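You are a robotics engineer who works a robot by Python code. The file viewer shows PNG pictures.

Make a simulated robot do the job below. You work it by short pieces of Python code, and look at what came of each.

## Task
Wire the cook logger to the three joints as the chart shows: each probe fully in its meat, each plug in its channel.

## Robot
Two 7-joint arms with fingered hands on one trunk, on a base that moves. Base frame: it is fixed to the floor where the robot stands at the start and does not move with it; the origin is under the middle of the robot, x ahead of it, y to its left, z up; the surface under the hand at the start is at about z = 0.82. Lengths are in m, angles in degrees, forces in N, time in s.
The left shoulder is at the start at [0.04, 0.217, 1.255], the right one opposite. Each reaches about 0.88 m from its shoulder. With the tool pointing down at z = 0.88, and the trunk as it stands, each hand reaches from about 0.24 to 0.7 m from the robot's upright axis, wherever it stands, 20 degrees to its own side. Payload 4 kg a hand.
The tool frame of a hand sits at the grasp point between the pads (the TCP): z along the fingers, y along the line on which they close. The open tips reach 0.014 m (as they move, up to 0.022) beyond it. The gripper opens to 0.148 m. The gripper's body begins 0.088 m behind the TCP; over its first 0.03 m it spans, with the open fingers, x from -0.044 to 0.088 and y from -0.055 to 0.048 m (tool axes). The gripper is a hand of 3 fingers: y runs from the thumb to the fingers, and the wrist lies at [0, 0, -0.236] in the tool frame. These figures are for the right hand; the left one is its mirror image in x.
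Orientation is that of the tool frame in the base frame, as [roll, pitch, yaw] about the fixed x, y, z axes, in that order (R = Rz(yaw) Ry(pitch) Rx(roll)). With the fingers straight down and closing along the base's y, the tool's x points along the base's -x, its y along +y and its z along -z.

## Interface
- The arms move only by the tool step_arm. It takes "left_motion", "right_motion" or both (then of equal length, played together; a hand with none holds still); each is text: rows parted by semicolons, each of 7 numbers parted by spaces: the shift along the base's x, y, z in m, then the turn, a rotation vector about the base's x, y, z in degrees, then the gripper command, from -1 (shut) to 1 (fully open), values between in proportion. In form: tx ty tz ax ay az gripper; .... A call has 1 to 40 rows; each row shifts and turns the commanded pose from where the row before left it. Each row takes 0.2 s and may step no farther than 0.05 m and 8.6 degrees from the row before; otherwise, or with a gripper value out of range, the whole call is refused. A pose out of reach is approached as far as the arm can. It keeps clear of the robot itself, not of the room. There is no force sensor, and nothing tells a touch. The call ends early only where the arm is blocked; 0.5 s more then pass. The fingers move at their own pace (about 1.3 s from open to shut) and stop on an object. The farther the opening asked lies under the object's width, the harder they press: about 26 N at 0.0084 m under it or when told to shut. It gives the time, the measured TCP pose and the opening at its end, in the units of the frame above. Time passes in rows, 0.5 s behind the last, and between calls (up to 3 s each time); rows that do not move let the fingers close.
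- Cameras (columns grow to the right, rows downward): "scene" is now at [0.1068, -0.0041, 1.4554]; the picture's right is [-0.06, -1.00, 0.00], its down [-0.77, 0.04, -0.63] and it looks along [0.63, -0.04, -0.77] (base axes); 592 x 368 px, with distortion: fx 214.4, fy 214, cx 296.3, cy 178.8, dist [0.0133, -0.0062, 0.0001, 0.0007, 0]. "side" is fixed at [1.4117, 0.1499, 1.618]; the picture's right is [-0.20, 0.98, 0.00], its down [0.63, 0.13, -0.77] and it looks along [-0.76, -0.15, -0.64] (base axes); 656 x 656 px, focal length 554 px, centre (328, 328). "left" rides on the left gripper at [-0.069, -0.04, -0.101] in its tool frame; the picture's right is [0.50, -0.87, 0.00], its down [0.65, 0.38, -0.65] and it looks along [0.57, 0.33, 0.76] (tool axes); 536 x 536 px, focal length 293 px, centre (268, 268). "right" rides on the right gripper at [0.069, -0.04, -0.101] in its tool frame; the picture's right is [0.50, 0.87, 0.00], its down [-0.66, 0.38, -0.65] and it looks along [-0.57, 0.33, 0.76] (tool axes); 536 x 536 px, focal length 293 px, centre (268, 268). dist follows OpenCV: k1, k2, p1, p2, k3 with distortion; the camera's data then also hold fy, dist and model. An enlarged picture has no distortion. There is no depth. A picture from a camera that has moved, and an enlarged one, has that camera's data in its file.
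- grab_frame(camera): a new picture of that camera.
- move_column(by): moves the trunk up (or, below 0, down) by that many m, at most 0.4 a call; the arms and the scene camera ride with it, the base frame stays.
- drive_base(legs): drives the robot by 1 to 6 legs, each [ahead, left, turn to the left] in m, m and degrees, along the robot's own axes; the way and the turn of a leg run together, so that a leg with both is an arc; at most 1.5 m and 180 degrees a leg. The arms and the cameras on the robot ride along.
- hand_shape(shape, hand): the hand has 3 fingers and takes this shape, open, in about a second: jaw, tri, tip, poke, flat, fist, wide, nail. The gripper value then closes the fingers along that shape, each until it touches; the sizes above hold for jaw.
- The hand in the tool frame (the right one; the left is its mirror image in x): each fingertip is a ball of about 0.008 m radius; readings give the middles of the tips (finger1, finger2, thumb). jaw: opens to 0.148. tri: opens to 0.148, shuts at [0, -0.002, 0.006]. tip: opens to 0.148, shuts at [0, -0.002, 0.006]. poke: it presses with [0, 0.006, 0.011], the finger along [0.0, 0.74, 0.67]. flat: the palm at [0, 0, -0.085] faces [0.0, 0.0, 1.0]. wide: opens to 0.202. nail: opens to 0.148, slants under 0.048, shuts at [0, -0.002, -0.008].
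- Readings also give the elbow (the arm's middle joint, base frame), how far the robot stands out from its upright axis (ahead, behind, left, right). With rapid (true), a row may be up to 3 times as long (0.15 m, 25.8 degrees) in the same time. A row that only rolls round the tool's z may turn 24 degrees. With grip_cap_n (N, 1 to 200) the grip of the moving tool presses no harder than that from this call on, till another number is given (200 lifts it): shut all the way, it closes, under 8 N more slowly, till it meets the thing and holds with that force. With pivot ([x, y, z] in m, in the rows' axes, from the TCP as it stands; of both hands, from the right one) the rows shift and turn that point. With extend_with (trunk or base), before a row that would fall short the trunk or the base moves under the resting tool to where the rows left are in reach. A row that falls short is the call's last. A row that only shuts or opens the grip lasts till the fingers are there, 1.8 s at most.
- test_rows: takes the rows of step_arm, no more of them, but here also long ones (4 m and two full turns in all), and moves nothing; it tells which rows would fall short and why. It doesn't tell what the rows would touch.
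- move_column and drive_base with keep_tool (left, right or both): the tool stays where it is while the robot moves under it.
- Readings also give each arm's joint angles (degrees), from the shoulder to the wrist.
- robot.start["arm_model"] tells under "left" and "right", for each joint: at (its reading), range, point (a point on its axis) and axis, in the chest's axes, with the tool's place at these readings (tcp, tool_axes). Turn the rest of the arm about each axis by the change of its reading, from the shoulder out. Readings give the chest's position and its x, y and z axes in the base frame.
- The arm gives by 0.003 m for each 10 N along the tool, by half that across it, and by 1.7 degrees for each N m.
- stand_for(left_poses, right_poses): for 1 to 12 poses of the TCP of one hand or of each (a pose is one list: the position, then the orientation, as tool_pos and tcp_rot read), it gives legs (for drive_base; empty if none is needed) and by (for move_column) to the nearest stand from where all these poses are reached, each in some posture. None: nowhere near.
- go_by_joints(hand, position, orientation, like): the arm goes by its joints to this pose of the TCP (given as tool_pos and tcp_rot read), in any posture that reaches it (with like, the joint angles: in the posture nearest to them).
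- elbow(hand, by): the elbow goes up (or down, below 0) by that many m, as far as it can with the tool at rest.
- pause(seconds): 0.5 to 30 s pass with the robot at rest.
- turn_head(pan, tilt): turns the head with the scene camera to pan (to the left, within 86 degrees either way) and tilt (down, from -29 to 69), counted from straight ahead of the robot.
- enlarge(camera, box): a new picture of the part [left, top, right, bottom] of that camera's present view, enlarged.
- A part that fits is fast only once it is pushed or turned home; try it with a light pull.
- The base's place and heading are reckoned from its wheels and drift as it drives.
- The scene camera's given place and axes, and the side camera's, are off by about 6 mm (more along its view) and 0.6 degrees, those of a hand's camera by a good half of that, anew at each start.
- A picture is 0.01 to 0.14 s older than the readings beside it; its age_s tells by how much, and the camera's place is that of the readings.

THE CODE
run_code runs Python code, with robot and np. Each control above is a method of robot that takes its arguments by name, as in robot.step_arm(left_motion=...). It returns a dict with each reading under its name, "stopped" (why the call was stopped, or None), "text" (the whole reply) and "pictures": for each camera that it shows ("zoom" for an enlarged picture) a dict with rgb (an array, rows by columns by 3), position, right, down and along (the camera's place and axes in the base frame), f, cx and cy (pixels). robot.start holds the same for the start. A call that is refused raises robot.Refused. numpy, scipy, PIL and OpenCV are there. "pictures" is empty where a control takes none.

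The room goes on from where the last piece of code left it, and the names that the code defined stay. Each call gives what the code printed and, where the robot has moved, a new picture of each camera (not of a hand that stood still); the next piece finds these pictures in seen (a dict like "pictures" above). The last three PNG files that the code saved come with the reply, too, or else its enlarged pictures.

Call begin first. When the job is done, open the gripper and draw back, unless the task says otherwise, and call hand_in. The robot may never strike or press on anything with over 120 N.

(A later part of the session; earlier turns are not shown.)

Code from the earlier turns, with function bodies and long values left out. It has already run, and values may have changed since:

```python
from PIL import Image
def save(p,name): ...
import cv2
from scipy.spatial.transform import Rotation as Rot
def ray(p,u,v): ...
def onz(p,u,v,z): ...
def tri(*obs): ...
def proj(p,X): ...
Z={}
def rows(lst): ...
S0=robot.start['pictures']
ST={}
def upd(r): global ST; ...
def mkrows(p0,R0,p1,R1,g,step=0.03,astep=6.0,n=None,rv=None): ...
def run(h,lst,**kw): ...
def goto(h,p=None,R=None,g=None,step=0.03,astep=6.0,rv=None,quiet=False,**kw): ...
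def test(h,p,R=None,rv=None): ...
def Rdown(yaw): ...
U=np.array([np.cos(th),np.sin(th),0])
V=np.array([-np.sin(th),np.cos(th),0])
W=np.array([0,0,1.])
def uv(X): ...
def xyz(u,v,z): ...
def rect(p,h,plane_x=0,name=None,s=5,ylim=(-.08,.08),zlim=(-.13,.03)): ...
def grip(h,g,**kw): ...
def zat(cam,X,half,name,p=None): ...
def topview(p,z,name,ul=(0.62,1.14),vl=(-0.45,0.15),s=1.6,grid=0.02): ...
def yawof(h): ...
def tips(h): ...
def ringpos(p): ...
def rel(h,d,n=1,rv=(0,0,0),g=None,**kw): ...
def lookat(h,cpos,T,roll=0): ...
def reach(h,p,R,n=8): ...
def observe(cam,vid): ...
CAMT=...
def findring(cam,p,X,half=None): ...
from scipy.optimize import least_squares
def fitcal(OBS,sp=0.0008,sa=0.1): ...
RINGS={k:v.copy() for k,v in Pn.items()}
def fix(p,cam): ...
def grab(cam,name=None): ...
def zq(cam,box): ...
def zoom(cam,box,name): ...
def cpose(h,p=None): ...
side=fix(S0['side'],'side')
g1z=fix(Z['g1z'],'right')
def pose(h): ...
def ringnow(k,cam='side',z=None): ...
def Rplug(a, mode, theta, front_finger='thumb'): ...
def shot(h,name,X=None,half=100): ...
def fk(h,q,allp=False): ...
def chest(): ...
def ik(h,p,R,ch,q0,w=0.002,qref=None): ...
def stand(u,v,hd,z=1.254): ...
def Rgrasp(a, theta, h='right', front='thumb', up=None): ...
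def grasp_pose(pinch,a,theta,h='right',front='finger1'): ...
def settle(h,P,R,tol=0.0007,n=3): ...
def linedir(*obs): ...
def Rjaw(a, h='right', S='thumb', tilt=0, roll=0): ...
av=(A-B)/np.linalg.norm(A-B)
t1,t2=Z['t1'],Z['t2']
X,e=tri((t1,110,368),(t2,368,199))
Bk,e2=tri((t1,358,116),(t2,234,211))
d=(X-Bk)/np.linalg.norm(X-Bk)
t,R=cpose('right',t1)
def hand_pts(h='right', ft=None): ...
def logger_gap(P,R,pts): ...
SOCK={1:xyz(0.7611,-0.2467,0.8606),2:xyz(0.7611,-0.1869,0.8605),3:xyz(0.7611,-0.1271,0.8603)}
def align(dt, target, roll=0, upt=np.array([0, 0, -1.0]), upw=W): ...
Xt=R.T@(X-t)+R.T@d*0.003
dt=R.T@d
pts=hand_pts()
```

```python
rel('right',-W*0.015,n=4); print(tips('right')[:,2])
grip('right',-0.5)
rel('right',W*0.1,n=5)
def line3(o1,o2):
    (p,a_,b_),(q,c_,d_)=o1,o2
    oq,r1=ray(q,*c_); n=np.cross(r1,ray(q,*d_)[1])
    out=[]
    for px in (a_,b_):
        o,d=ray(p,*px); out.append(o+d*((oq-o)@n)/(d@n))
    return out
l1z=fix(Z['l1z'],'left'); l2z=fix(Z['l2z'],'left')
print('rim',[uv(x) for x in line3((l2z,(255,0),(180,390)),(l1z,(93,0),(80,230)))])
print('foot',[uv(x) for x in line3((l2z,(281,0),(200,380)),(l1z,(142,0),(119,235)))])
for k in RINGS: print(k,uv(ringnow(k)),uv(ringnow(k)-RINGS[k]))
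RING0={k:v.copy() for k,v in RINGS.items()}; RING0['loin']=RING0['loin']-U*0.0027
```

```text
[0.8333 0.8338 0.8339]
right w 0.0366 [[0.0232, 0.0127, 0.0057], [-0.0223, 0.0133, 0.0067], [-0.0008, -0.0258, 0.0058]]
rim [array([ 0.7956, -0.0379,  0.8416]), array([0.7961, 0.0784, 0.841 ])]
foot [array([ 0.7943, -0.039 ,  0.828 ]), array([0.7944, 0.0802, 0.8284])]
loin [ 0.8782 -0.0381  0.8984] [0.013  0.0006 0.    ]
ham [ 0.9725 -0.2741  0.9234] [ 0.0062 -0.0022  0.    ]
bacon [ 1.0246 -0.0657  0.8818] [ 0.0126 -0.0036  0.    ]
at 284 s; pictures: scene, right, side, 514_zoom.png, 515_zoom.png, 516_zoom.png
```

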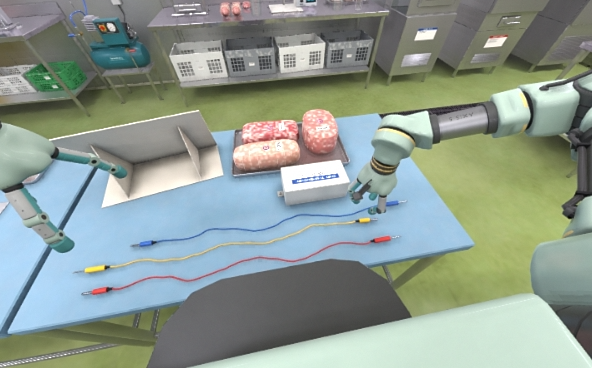

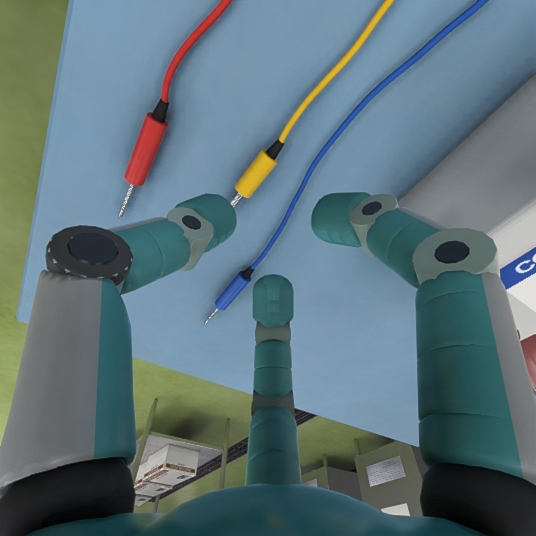

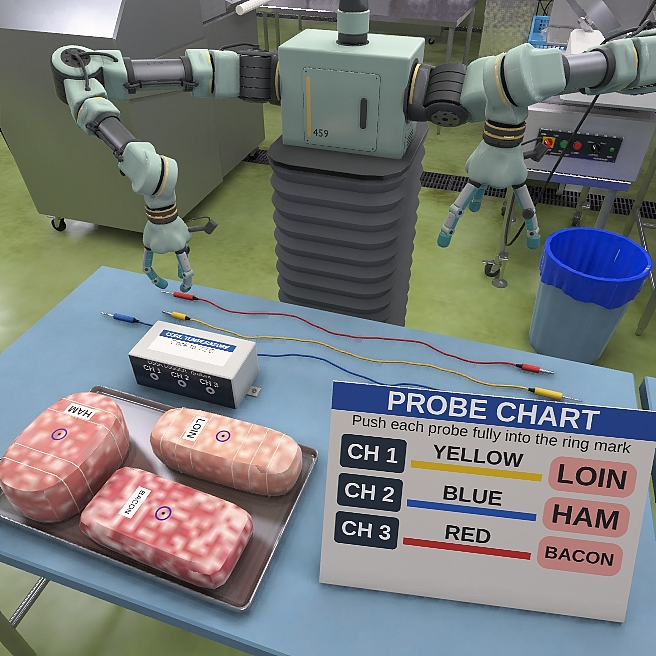

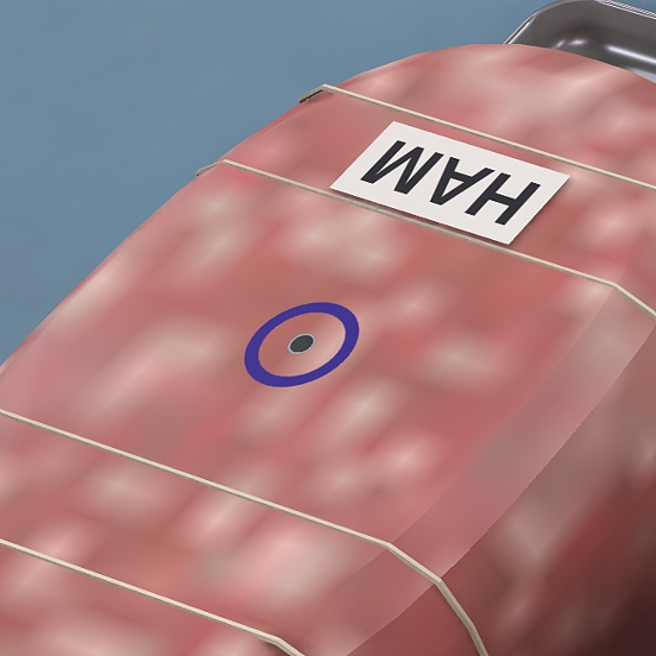

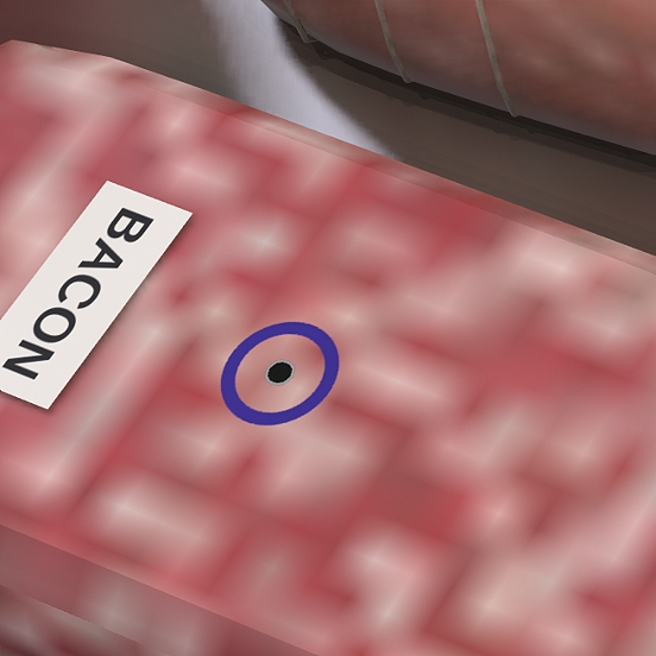

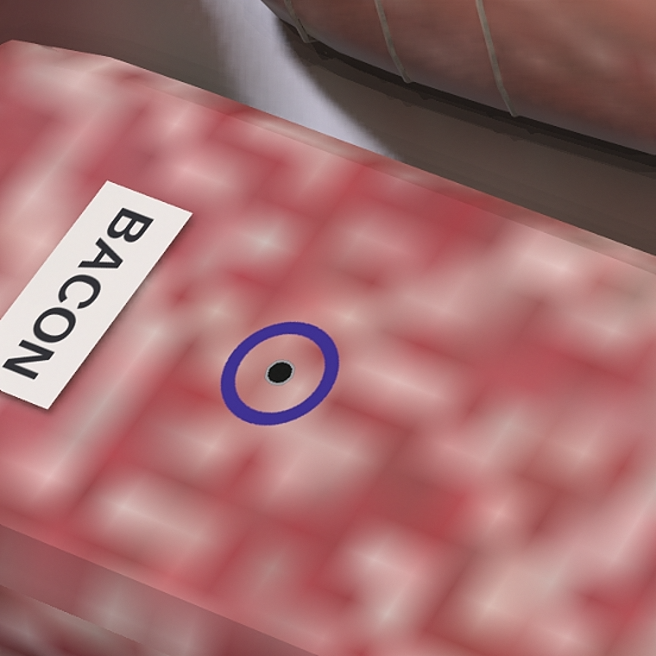

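```python
print('table edge',uv(onz(g1z,100,434,0.82)),uv(onz(g1z,480,433,0.82)))
goto('right',xyz(0.56,-0.36,1.15),Rjaw(-U),astep=8)
r=upd(robot.drive_base(legs=[[0,0,30]])); print(r['stopped'],r['robot x, y, heading'])
r=upd(robot.move_column(by=-0.08)); print(r['stopped'],r['chest position'])
r=upd(robot.turn_head(pan=-42,tilt=45))
print(uv(pose('right')[0]),uv(pose('left')[0]),ST['right_joint angles'])
```

```text
table edge [0.415  0.0721 0.82  ] [ 0.4124 -0.4935  0.82  ]
right at [ 0.5156 -0.4239  1.1516] err mm [-2.3 -5.5  1.6] deg [ 0.4  0.1 -0.1] w 0.0369
None [0.1331, -0.0477, 24.0]
None [0.1421, -0.0453, 1.1793]
[ 0.6692 -0.1084  1.0706] [0.2948 0.4465 1.0675] [127.2, 60.4, -114.7, 112.8, -106.3, 110.5, -77.5]
at 292 s; pictures: scene, right, left, side
```

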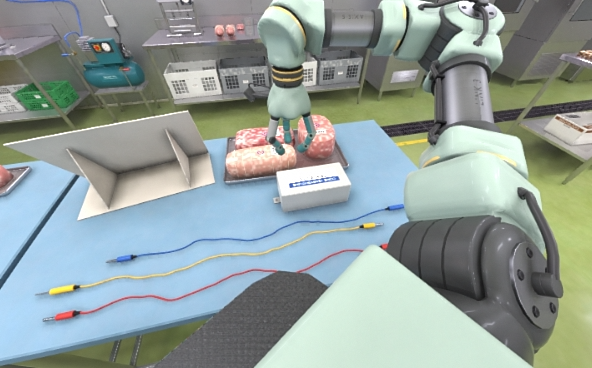

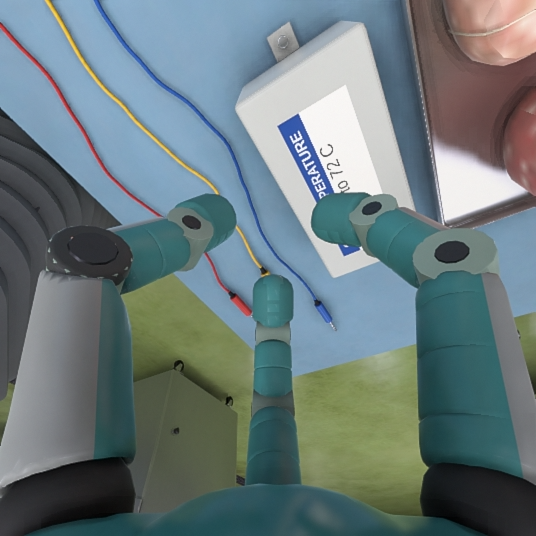

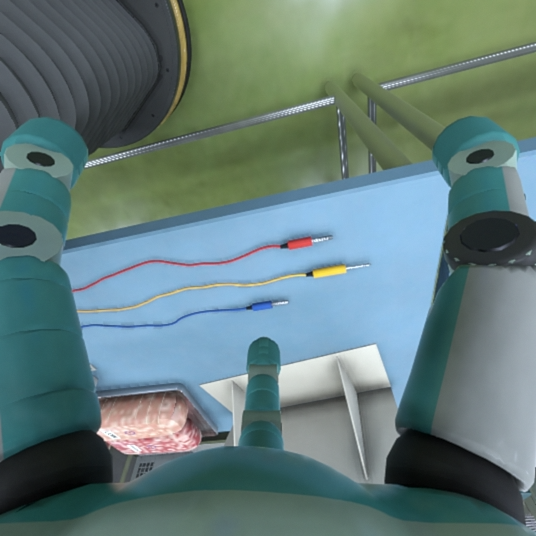

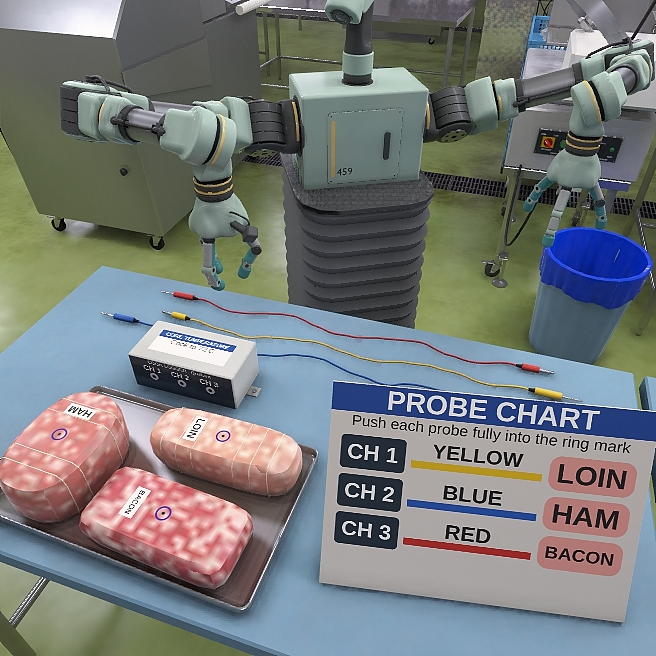

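```python
RINGS={k:ringnow(k) for k in RINGS}
def facerect(z,C,half=0.012,s=10):
    # rectified picture of the logger's face about C: columns along +V, rows downward
    g=np.arange(-half,half,0.001/s)+0.0005/s; A_,B_=np.meshgrid(g,g)
    X=C+A_[...,None]*V-B_[...,None]*W
    dd=X-z['position']; zz=dd@z['along']
    mu=z['cx']+z['f']*(dd@z['right'])/zz-0.5; mv=z['cy']+z['f']*(dd@z['down'])/zz-0.5
    return cv2.remap(z['rgb'],mu.astype('f4'),mv.astype('f4'),cv2.INTER_LINEAR)
def findsock(cam,p,C,half=0.016):
    u,v=proj(p,C); H_,W_=p['rgb'].shape[:2]
    if not(20<u<W_-20 and 20<v<H_-20): return None
    hf=max(46 if cam!='side' else 55,p['f']*0.025/np.linalg.norm(C-p['position']))
    uc=min(max(u,hf),W_-hf); vc=min(max(v,hf),H_-hf)
    z=zq(cam,[uc-hf,vc-hf,uc+hf,vc+hf]); s=10
    im=facerect(z,C,half,s).astype('f4'); gr=im[...,0]
    yy,xx=np.mgrid[-95:96,-95:96]; rr=np.hypot(xx,yy)/s
    T=((rr>3.6)&(rr<7.3)).astype('f4')
    m=cv2.matchTemplate(gr,T,cv2.TM_CCOEFF_NORMED); _,sc,_,(i,j)=cv2.minMaxLoc(m)
    X=C+V*((i+95.5)/s*0.001-half)-W*((j+95.5)/s*0.001-half)
    return z,proj(z,X),sc,X
goto('right',xyz(0.80,-0.19,1.02),Rdown(-36.2),g=0.6)
def measure():
    p=grab('right'); out=[]
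    for k,C in SOCK.items():
        f=findsock('right',p,C)
        if f: print('sock',k,round(f[2],2),np.round(uv(f[3]-C)*1000,1)); out.append((k,f[0],*f[1],f[2]))
    for k,X in RINGS.items():
        f=findring('right',p,X)
        if f: print(k,np.round(uv(onz(*f,X[2])-X)*1000,1)); out.append((k,*f,1))
    return out
M=measure()
goto('right',xyz(0.85,-0.2,1.06),Rot.from_rotvec(V*np.radians(-5)).as_matrix()@Rdown(-36.2)); M+=measure()
for k,C in SOCK.items():
    f=findsock('side',side,C); print('side',k,f[2],np.round(uv(f[3]-C)*1000,1))
```

```text
right at [ 0.7757 -0.2748  1.0206] err mm [0.9 0.5 0.6] deg [-0.3  0.1 -0.2] w 0.1178
sock 1 0.51 [-0.   2.8 -6.4]
sock 2 0.51 [ 0.   4.4 -5.9]
sock 3 0.52 [-0.   5.4 -5.1]
right at [ 0.8234 -0.2894  1.0581] err mm [-0.   1.3 -1.9] deg [ 0.4 -0.1  0.4] w 0.1178
sock 1 0.52 [ 0.   4.  -6.2]
sock 2 0.53 [ 0.   5.  -5.4]
sock 3 0.54 [-0.   5.6 -4.4]
loin [1.9 6.2 0. ]
side 1 0.5663248300552368 [-0.   0.6  0.4]
side 2 0.5649614930152893 [0.  0.4 0.3]
side 3 0.5642122030258179 [0.  0.2 0.3]
at 296 s; pictures: scene, right, side, 545_zoom.png, 546_zoom.png, 547_zoom.png
```

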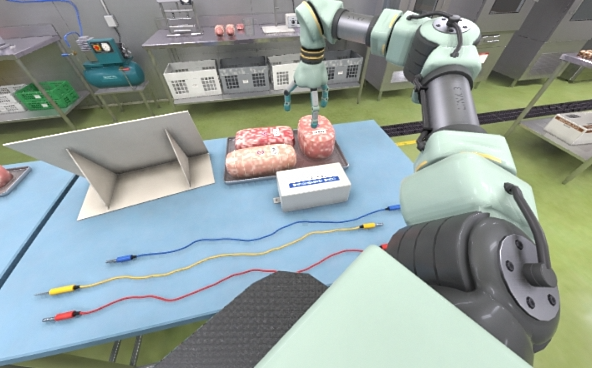

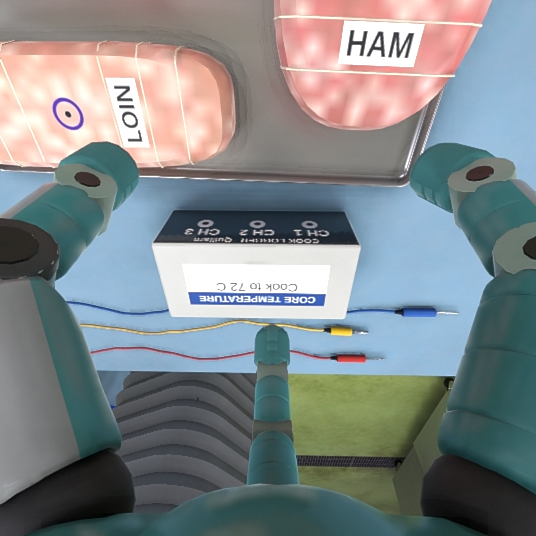

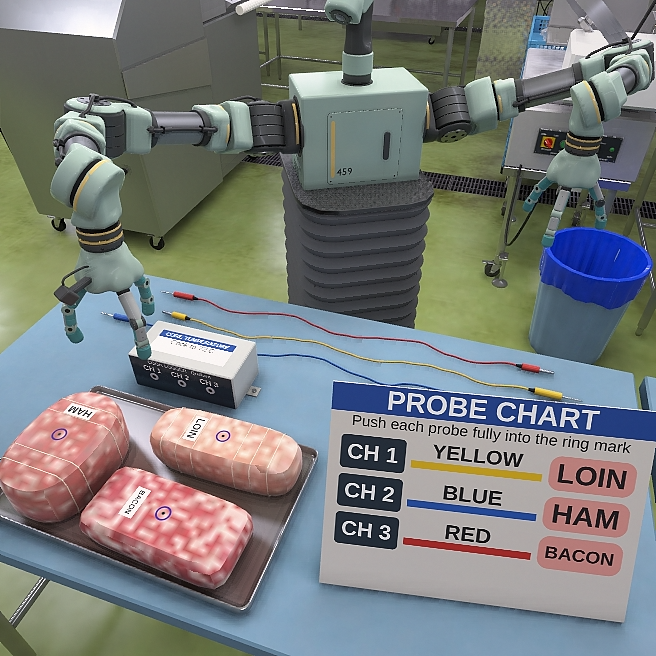

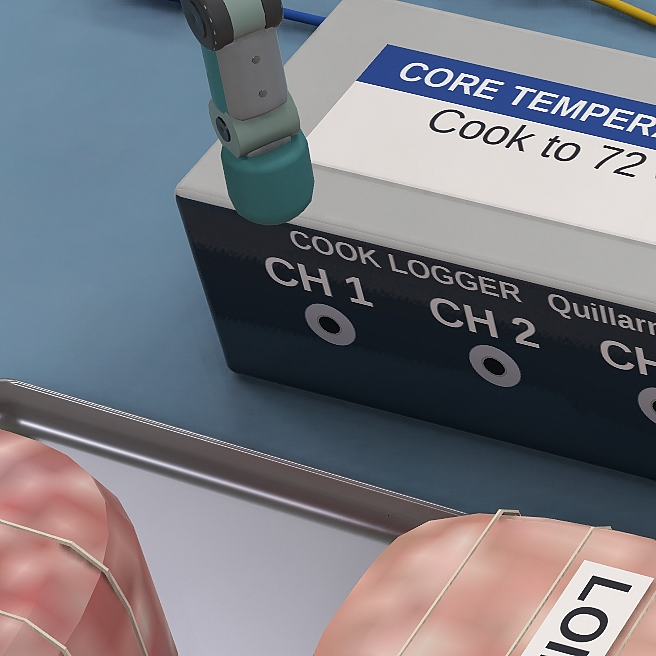

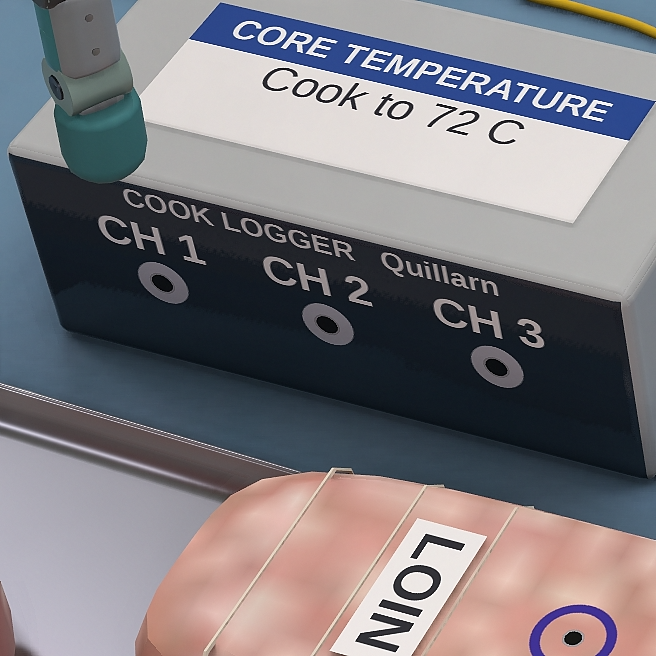

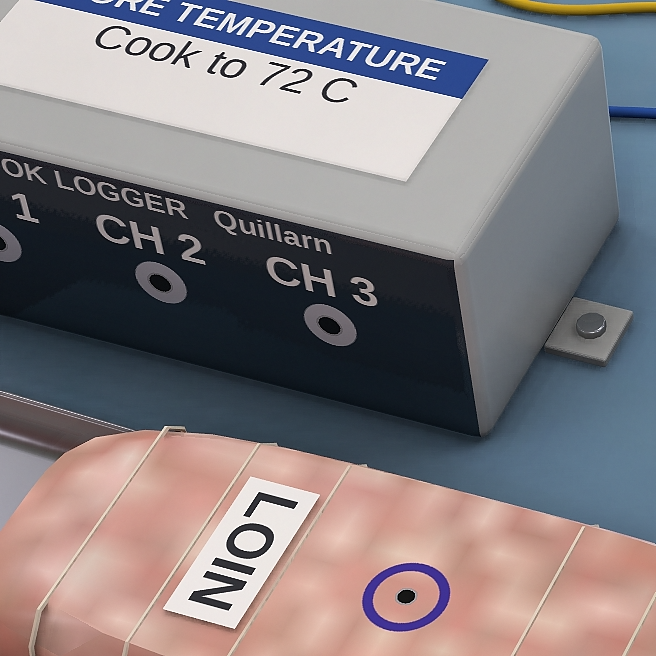

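```python
for k,C in SOCK.items():
    f=findsock('side',side,C); SOCK[k]=f[3]
O=np.zeros(3); SD=[np.eye(3),np.zeros(3)]
def uv(X): X=X-O; return np.array([X@U,X@V,X[2]])
def duv(X): return np.array([X@U,X@V,X[2]])
def xyz(u,v,z): return O+u*U+v*V+z*W
_fix=fix
def fix(p,cam):
    if p.get('fixed'): return p
    q=_fix(p,cam)
    if cam=='side':
        q['position']=SD[0]@q['position']+SD[1]
        for k in('right','down','along'): q[k]=SD[0]@q[k]
    return q
def refit(M,apply=True):
    global O,U,V,side
    bc=np.r_[ST['robot x, y, heading'][:2],0]
    def T(x):
        R=Rot.from_euler('z',x[3]).as_matrix(); return R,bc+x[:3]-R@bc
    def res(x):
        R,t=T(x); r=[]
        for k,z,px,py,sc in M:
            X=R@(SOCK[k] if k in SOCK else RINGS[k])+t
            r+=list((proj(z,X)-[px,py])/z['f']*np.linalg.norm(X-z['position'])/0.0005)
        return np.r_[r,x[0]/0.01,x[1]/0.01,x[2]/0.0005,x[3]/0.03]
    s=least_squares(res,np.zeros(4),x_scale=0.001); R,t=T(s.x)
    print('shift mm',np.round(s.x[:3]*1000,1),'deg',np.degrees(s.x[3]).round(2),'res mm',np.round(s.fun[:-4]*0.5,1))
    if apply:
        for D in (SOCK,RINGS,RING0):
            for k in D: D[k]=R@D[k]+t
        O=R@O+t; U=R@U; V=R@V; SD[0]=R@SD[0]; SD[1]=R@SD[1]+t; side=fix(S0['side'],'side')
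refit(M)
f=findsock('right',grab('right'),SOCK[2]); Image.fromarray(cv2.resize(facerect(f[0],f[3],0.016),(640,640))).save('t1.png')
f=findsock('side',side,SOCK[2]); Image.fromarray(cv2.resize(facerect(f[0],f[3],0.016),(640,640))).save('t2.png')
print({k:uv(v) for k,v in SOCK.items()})
```

```text
shift mm [ 1.8 -1.6  0.6] deg 0.52 res mm [-0.2 -0.4 -0.3 -0.2 -0.6  0.   0.3 -0.   0.1  0.  -0.1  0.1  0.8  0.1]
{1: array([ 0.7611, -0.2461,  0.861 ]), 2: array([ 0.7611, -0.1865,  0.8609]), 3: array([ 0.7611, -0.1268,  0.8606])}
at 296 s; pictures: t1.png, t2.png
```

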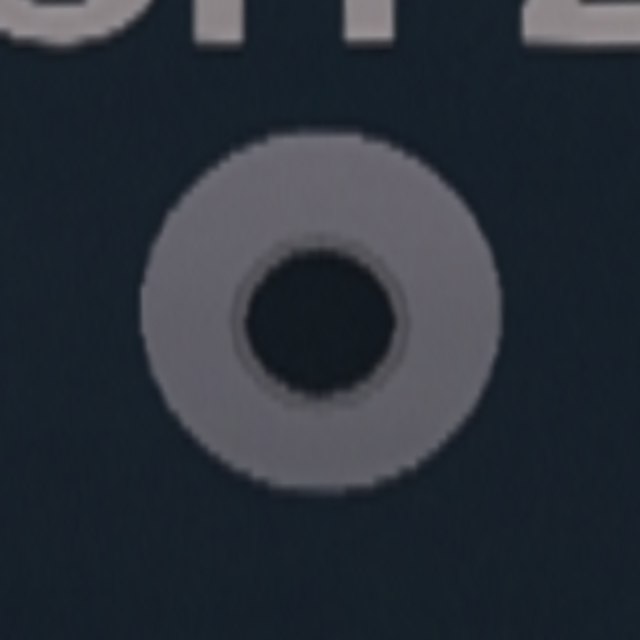

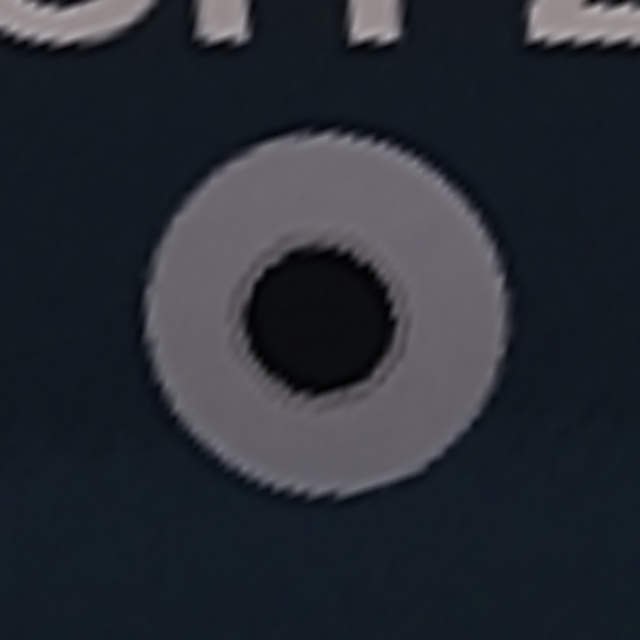

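```python
import inspect
def findsock(cam,p,C,half=0.016):
    u,v=proj(p,C); H_,W_=p['rgb'].shape[:2]
    if not(20<u<W_-20 and 20<v<H_-20): return None
    hf=max(46 if cam!='side' else 55,p['f']*0.025/np.linalg.norm(C-p['position']))
    uc=min(max(u,hf),W_-hf); vc=min(max(v,hf),H_-hf)
    z=zq(cam,[uc-hf,vc-hf,uc+hf,vc+hf]); s=10
    im=facerect(z,C,half,s).astype('f4'); gr=im[...,0]
    yy,xx=np.mgrid[-70:71,-70:71]; rr=np.hypot(xx,yy)/s
    T=((rr>3.8)&(rr<9.0)).astype('f4')
    m=cv2.matchTemplate(gr,T,cv2.TM_CCOEFF_NORMED); _,sc,_,(i,j)=cv2.minMaxLoc(m)
    X=C+V*((i+70.5)/s*0.001-half)-W*((j+70.5)/s*0.001-half)
    return z,proj(z,X),sc,X
def topview(p,z,name,ul=(0.62,1.14),vl=(-0.45,0.15),s=1.6,grid=0.02):
    us=np.arange(ul[1],ul[0],-0.001/s); vs=np.arange(vl[1],vl[0],-0.001/s)
    VV,UU=np.meshgrid(vs,us)
    X=O+UU[...,None]*U+VV[...,None]*V+(z-O[2])*W
    dd=X-np.array(p['position']); zz=dd@p['along']
    mu=p['cx']+p['f']*(dd@p['right'])/zz-.5; mv=p['cy']+p['f']*(dd@p['down'])/zz-.5
    im=np.ascontiguousarray(cv2.remap(p['rgb'],mu.astype('f4'),mv.astype('f4'),cv2.INTER_CUBIC))
    ov=im.copy()
    for u in np.arange(np.ceil(ul[0]/grid)*grid,ul[1],grid):
        i=int((ul[1]-u)*1000*s); cv2.line(ov,(0,i),(im.shape[1],i),(255,255,0),1)
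    for v in np.arange(np.ceil(vl[0]/grid)*grid,vl[1],grid):
        i=int((vl[1]-v)*1000*s); cv2.line(ov,(i,0),(i,im.shape[0]),(255,255,0),1)
    im=cv2.addWeighted(im,.7,ov,.3,0)
    for u in np.arange(np.ceil(ul[0]/grid)*grid,ul[1],grid*2):
        i=int((ul[1]-u)*1000*s); cv2.putText(im,'%.2f'%u,(0,i),0,.4,(255,255,255),1)
    for v in np.arange(np.ceil(vl[0]/grid)*grid,vl[1],grid*2):
        i=int((vl[1]-v)*1000*s); cv2.putText(im,'%.2f'%v,(i,12),0,.4,(255,255,255),1)
    Image.fromarray(im).save(name+'.png')
grip('right',1)
p=grab('right'); topview(p,0.841,'t1',ul=(0.6,0.95),vl=(-0.45,0.0),s=2)
print(O)
```

```text
right w 0.1471 [[0.0703, 0.0419, 0.0056], [-0.071, 0.0413, 0.0058], [-0.0002, -0.0826, 0.006]]
[ 0.0013 -0.0028  0.0006]
at 297 s; pictures: scene, right, side, t1.png
```

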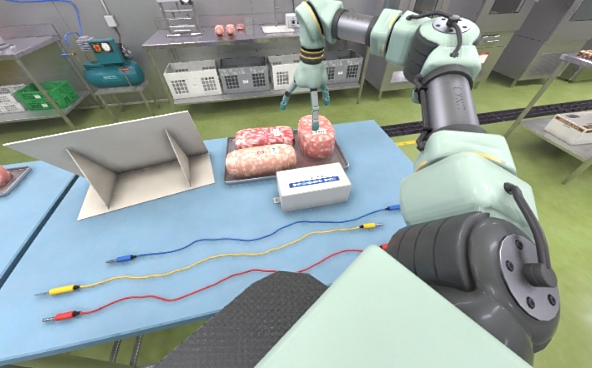

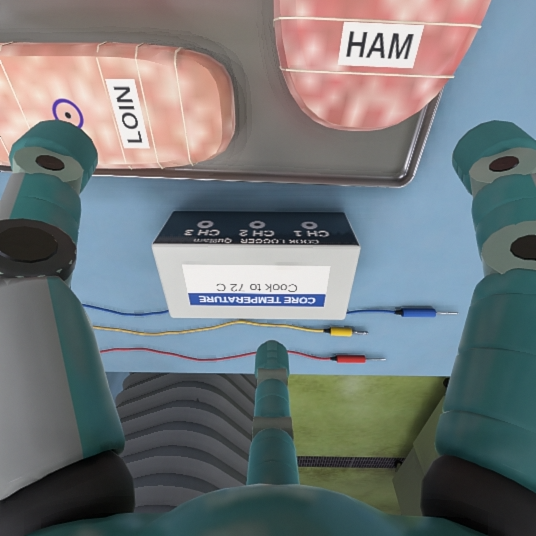

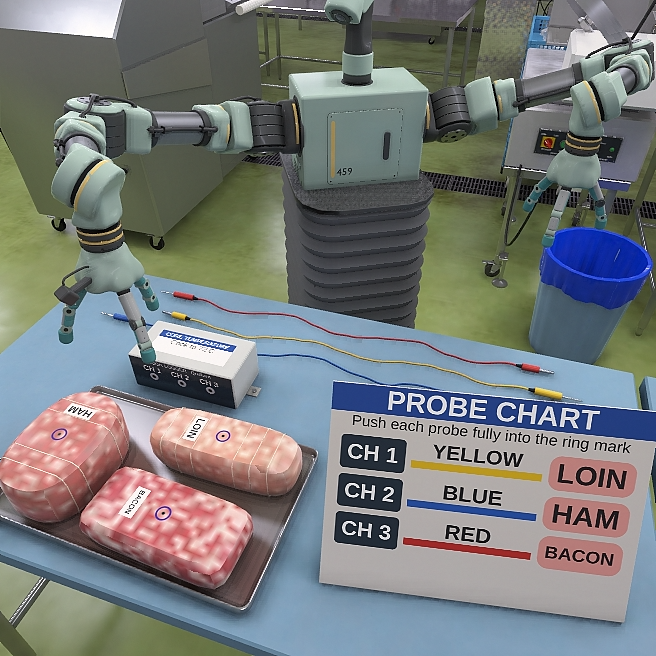

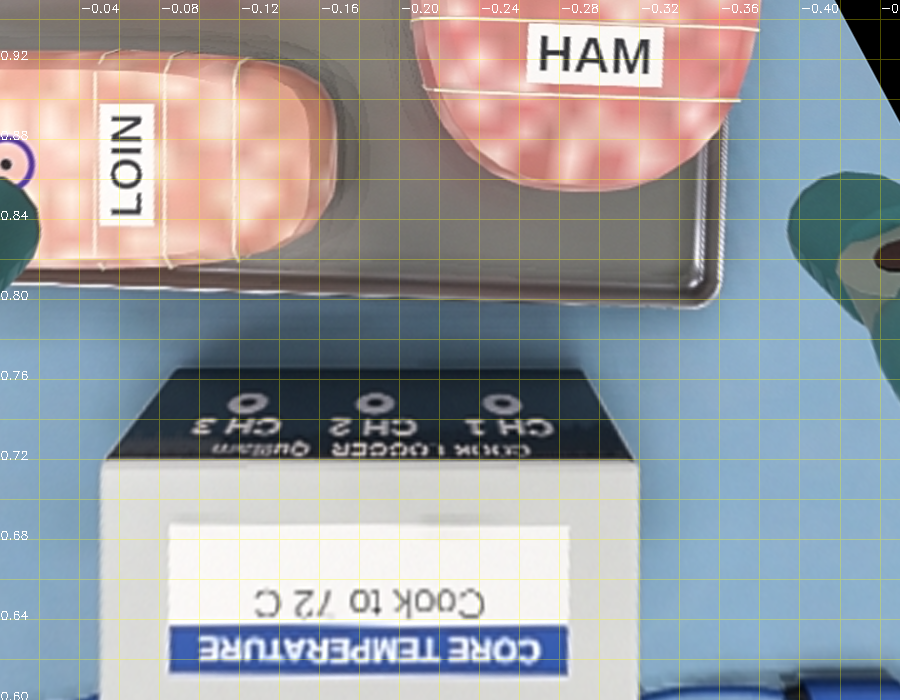

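```python
def Rd(psi): return Rdown(psi+np.degrees(np.arctan2(U[1],U[0])))
def ringnow(k,cam='side',guess=None):
    p=side if cam=='side' else grab(cam)
    f=findring(cam,p,RINGS[k] if guess is None else guess)
    if f is None: return None
    return onz(f[0],f[1],f[2],RINGS[k][2])
def track():
    o={}
    for k in RINGS:
        X=ringnow(k)
        if X is not None: RINGS[k]=X; o[k]=np.round(duv(X-RING0[k])[:2]*1000,1).tolist()
    return o
goto('right',xyz(0.712,-0.378,0.96),Rd(-54))
goto('right',xyz(0.712,-0.378,0.87),Rd(-54),step=0.02)
goto('right',xyz(0.712,-0.378,0.8415),Rd(-54),step=0.01)
print([uv(t) for t in tips('right')])
for i in range(8):
    rel('right',U*0.005,n=2)
    print(uv(pose('right')[0]),ST['right_fingertips'][2],uv(tips('right')[2]),track())
```

```text
right at [ 0.6715 -0.4509  0.961 ] err mm [-0.9 -1.4  0.3] deg [ 0.2 -0.2 -0.2] w 0.1472
right at [ 0.6724 -0.4485  0.8712] err mm [0.  1.  0.6] deg [-0.5  0.2 -0.3] w 0.1472
right at [ 0.6725 -0.4492  0.8417] err mm [ 0.   0.3 -0.4] deg [0.  0.2 0.1] w 0.1472
[array([ 0.7196, -0.4592,  0.8354]), array([ 0.6368, -0.3447,  0.8356]), array([ 0.7786, -0.3289,  0.8348])]
[ 0.718  -0.3769  0.8416] [-0.0002, -0.0826, 0.006] [ 0.7845 -0.328   0.8355] {'loin': [15.7, 0.6], 'ham': [6.2, -2.2], 'bacon': [12.6, -3.6]}
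[ 0.7214 -0.3769  0.8421] [-0.0002, -0.0804, 0.0066] [ 0.7858 -0.3289  0.8353] {'loin': [15.8, 0.6], 'ham': [6.3, -2.1], 'bacon': [12.7, -3.6]}
[ 0.7222 -0.3758  0.8425] [0.0006, -0.0787, 0.007] [ 0.7854 -0.329   0.8354] {'loin': [15.8, 0.6], 'ham': [6.3, -2.1], 'bacon': [12.7, -3.6]}
[ 0.7251 -0.3756  0.8421] [0.0002, -0.0771, 0.0076] [ 0.7863 -0.3288  0.8345] {'loin': [15.9, 0.6], 'ham': [6.4, -2.1], 'bacon': [12.8, -3.5]}
[ 0.7301 -0.3768  0.8414] [-0.0002, -0.0781, 0.0068] [ 0.7921 -0.3293  0.8344] {'loin': [18.3, 0.4], 'ham': [11.4, -1.3], 'bacon': [15.5, -2.2]}
[ 0.7339 -0.3782  0.841 ] [-0.0002, -0.0789, 0.0075] [ 0.7966 -0.3304  0.8334] {'loin': [20.7, 0.6], 'ham': [16.3, -0.0], 'bacon': [18.2, -0.4]}
[ 0.7382 -0.3784  0.8406] [-0.0002, -0.0789, 0.0075] [ 0.8009 -0.3306  0.8327] {'loin': [22.1, 0.7], 'ham': [19.1, 0.7], 'bacon': [19.7, 0.6]}
[ 0.7437 -0.3781  0.8409] [-0.0002, -0.0789, 0.0075] [ 0.8065 -0.3304  0.833 ] {'loin': [24.7, 0.9], 'ham': [24.4, 2.1], 'bacon': [22.6, 2.5]}
at 310 s; pictures: scene, right, side, 613_zoom.png, 614_zoom.png, 615_zoom.png
```

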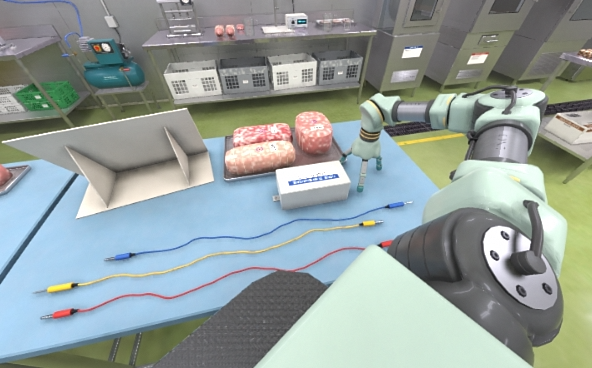

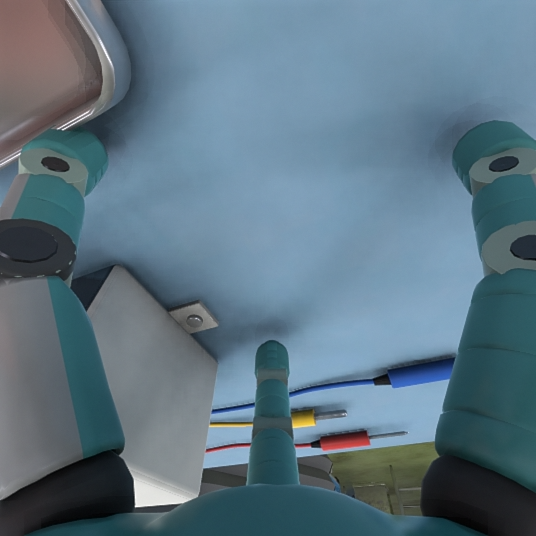

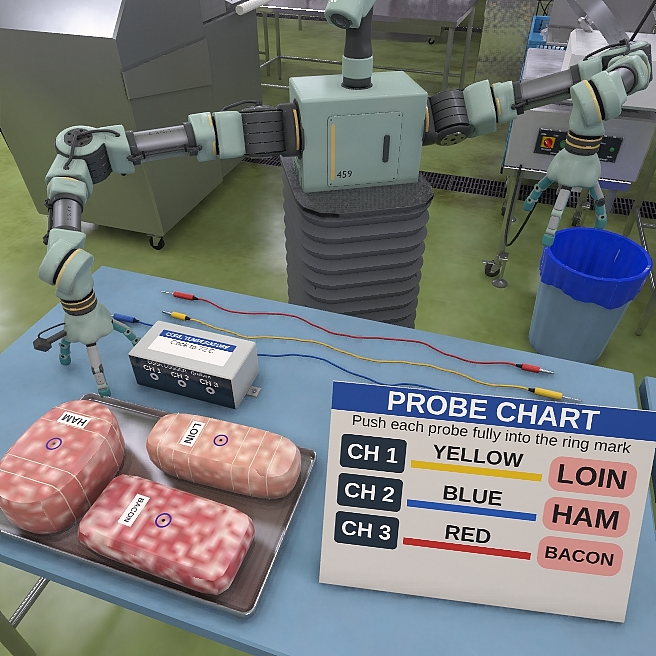

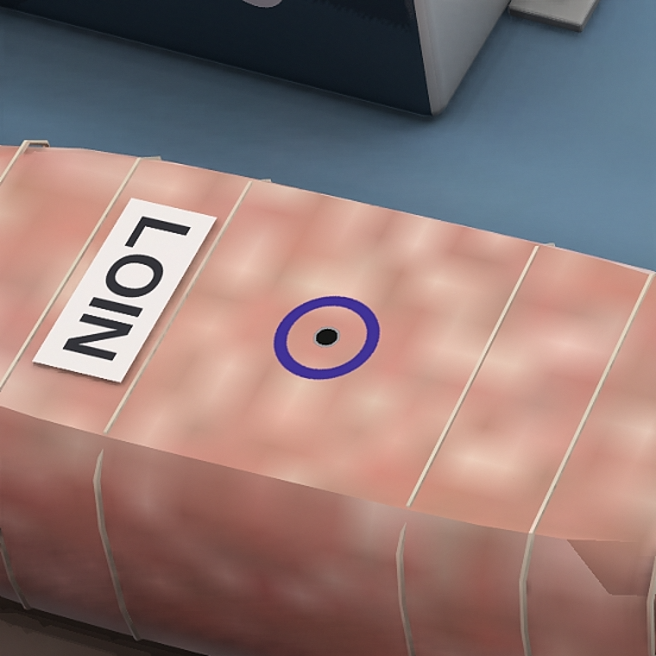

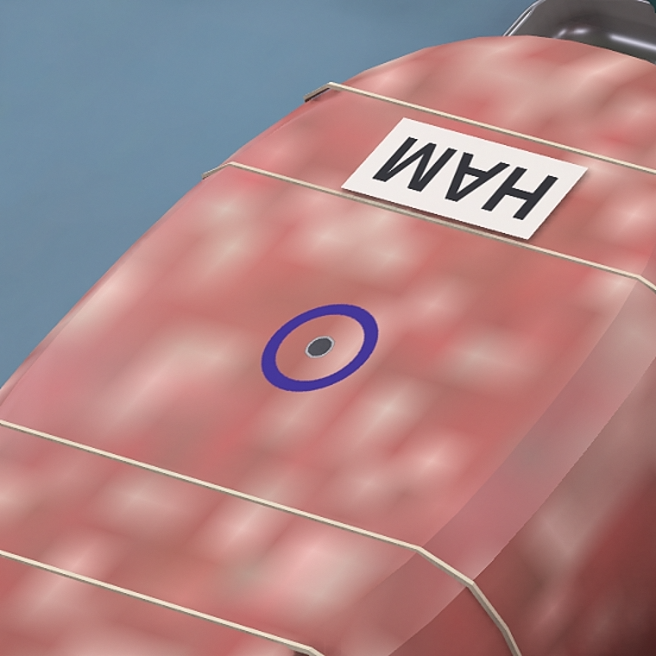

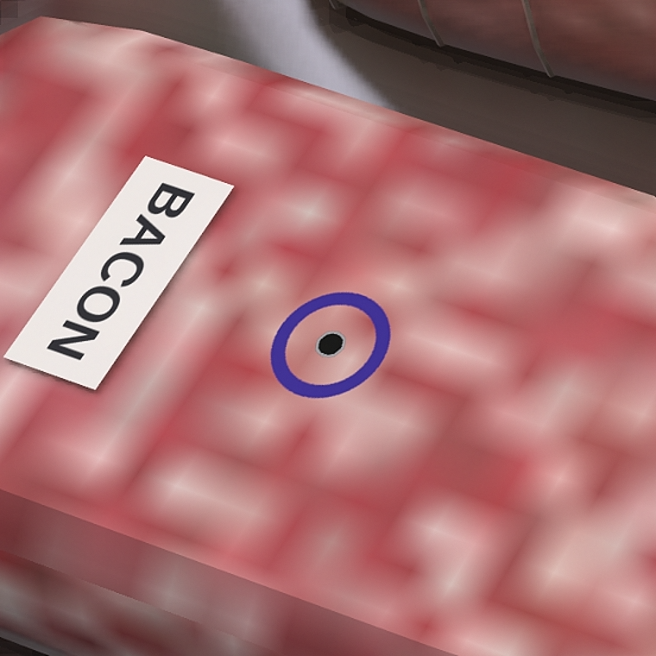

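```python
for i in range(5):
    rel('right',U*0.004,n=2); o=track(); print(o)
    if o['ham'][0]>37: break
rel('right',-U*0.03,n=3)
rel('right',W*0.13,n=5)
goto('right',xyz(0.72,0.025,0.97),Rd(-90))
goto('right',xyz(0.718,0.025,0.87),Rd(-90),step=0.02)
goto('right',xyz(0.718,0.025,0.8415),Rd(-90),step=0.01)
print([uv(t) for t in tips('right')])
```

```text
{'loin': [26.3, 1.0], 'ham': [27.5, 2.9], 'bacon': [24.3, 3.6]}
{'loin': [28.3, 1.2], 'ham': [31.6, 4.0], 'bacon': [26.5, 5.1]}
{'loin': [30.4, 1.5], 'ham': [35.9, 5.3], 'bacon': [28.8, 6.7]}
{'loin': [33.2, 2.0], 'ham': [41.5, 7.2], 'bacon': [31.8, 9.1]}
right at [ 0.7184 -0.0464  0.9688] err mm [-1.9  2.9 -1.8] deg [0.1 0.2 0.2] w 0.1473
right at [ 0.7182 -0.049   0.8718] err mm [-0.1  0.1  1.2] deg [-0.3 -0.2 -0.1] w 0.1473
right at [ 0.7173 -0.0495  0.8425] err mm [-1.  -0.4  0.4] deg [-0.2  0.  -0.2] w 0.1473
[array([ 0.6749, -0.0457,  0.8366]), array([0.676 , 0.0956, 0.8358]), array([0.7997, 0.0237, 0.8362])]
at 323 s; pictures: scene, right, side, 630_zoom.png, 631_zoom.png, 632_zoom.png
```

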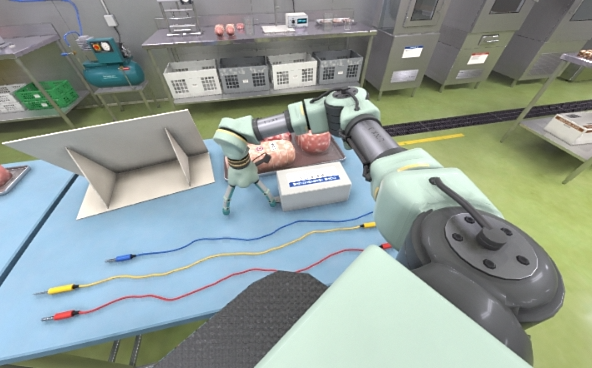

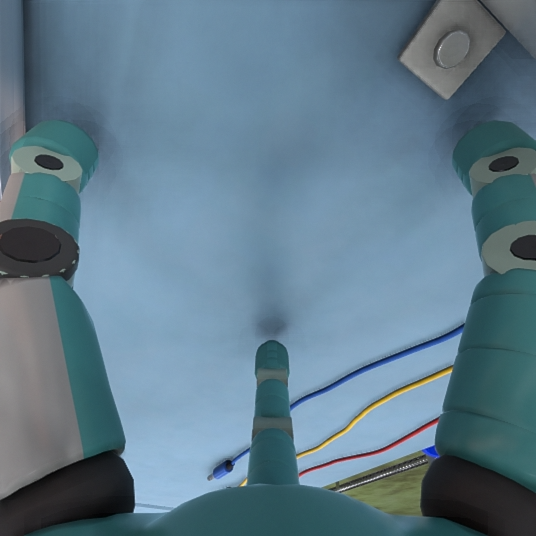

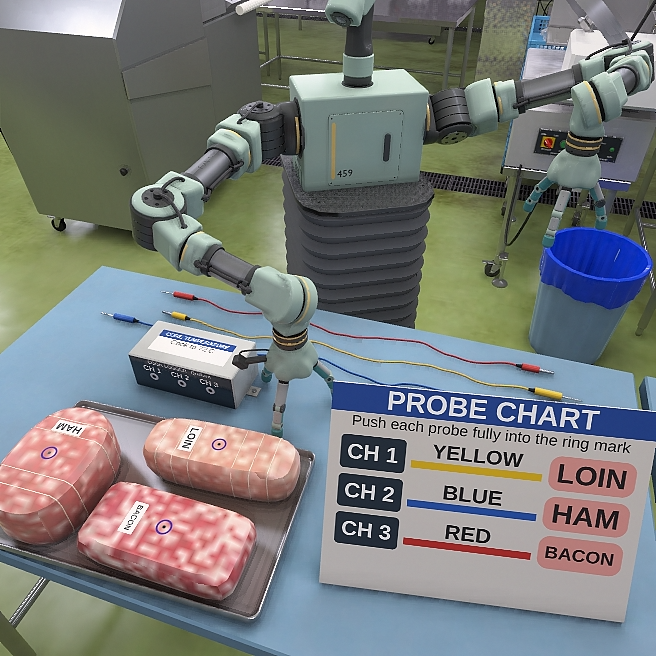

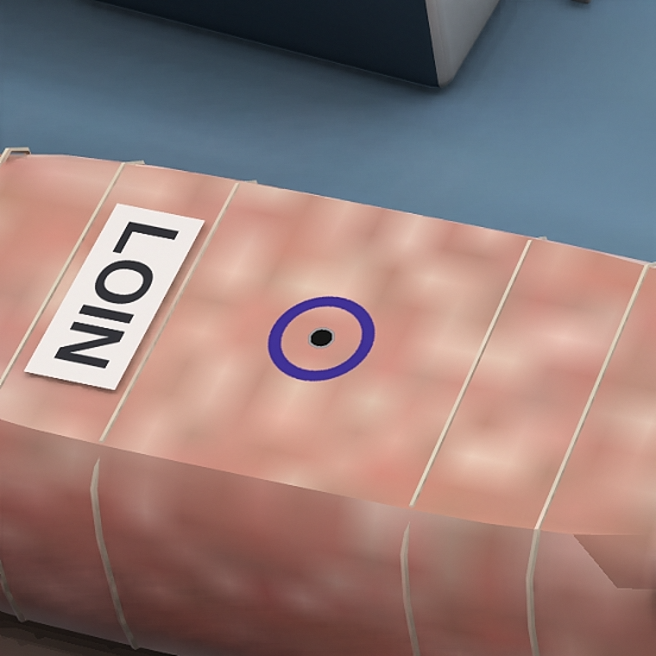

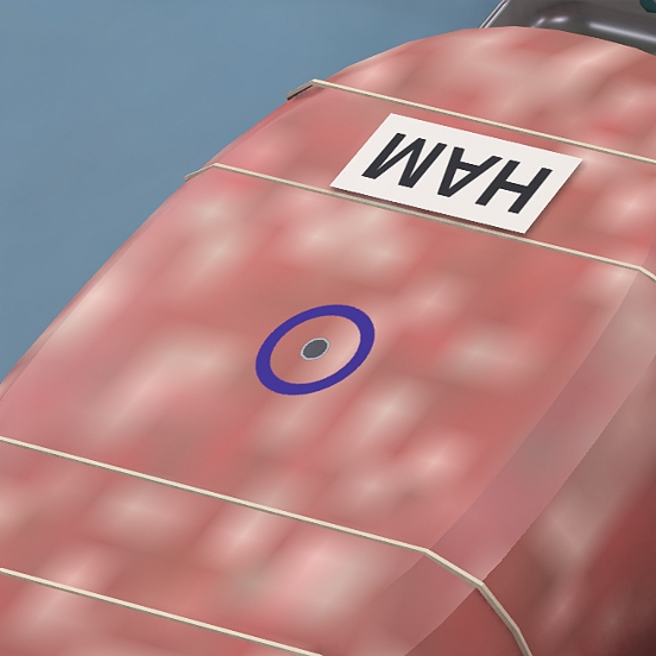

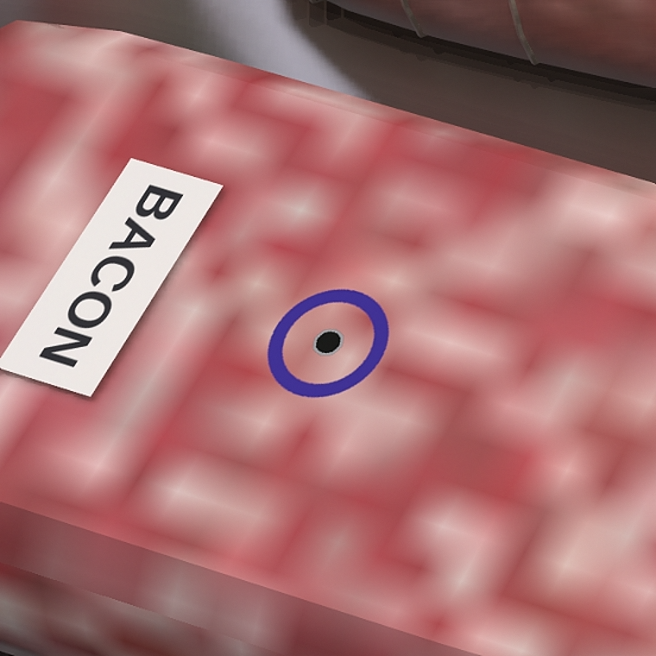

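```python
rel('right',U*0.012,n=3)
for i in range(10):
    rel('right',U*0.003,n=2); o=track(); print(uv(tips('right')[2]),o)
    if o['loin'][0]>41 or o['ham'][0]>46: break
rel('right',-U*0.03,n=3)
rel('right',W*0.13,n=5)
print(track())
```

```text
[0.8132 0.0255 0.8359] {'loin': [33.1, 2.0], 'ham': [41.3, 7.1], 'bacon': [31.7, 9.0]}
[0.8148 0.025  0.8347] {'loin': [33.1, 2.0], 'ham': [41.3, 7.1], 'bacon': [31.7, 9.0]}
[0.814  0.0243 0.8361] {'loin': [33.2, 2.0], 'ham': [41.3, 7.1], 'bacon': [31.8, 9.0]}
[0.8145 0.0244 0.8362] {'loin': [33.2, 2.0], 'ham': [41.4, 7.1], 'bacon': [31.8, 9.0]}
[0.8161 0.025  0.8354] {'loin': [34.6, 2.5], 'ham': [42.2, 7.2], 'bacon': [34.2, 8.9]}
[0.8197 0.0274 0.8356] {'loin': [37.9, 3.5], 'ham': [43.4, 7.3], 'bacon': [36.3, 8.8]}
[0.8237 0.0297 0.8357] {'loin': [40.9, 4.3], 'ham': [44.7, 7.4], 'bacon': [39.1, 8.6]}
[0.8238 0.0302 0.8346] {'loin': [42.0, 4.6], 'ham': [45.6, 7.4], 'bacon': [40.8, 8.4]}
{'loin': [42.7, 4.8], 'ham': [45.5, 7.4], 'bacon': [40.9, 8.4]}
at 334 s; pictures: scene, right, side, 689_zoom.png, 690_zoom.png, 691_zoom.png
```

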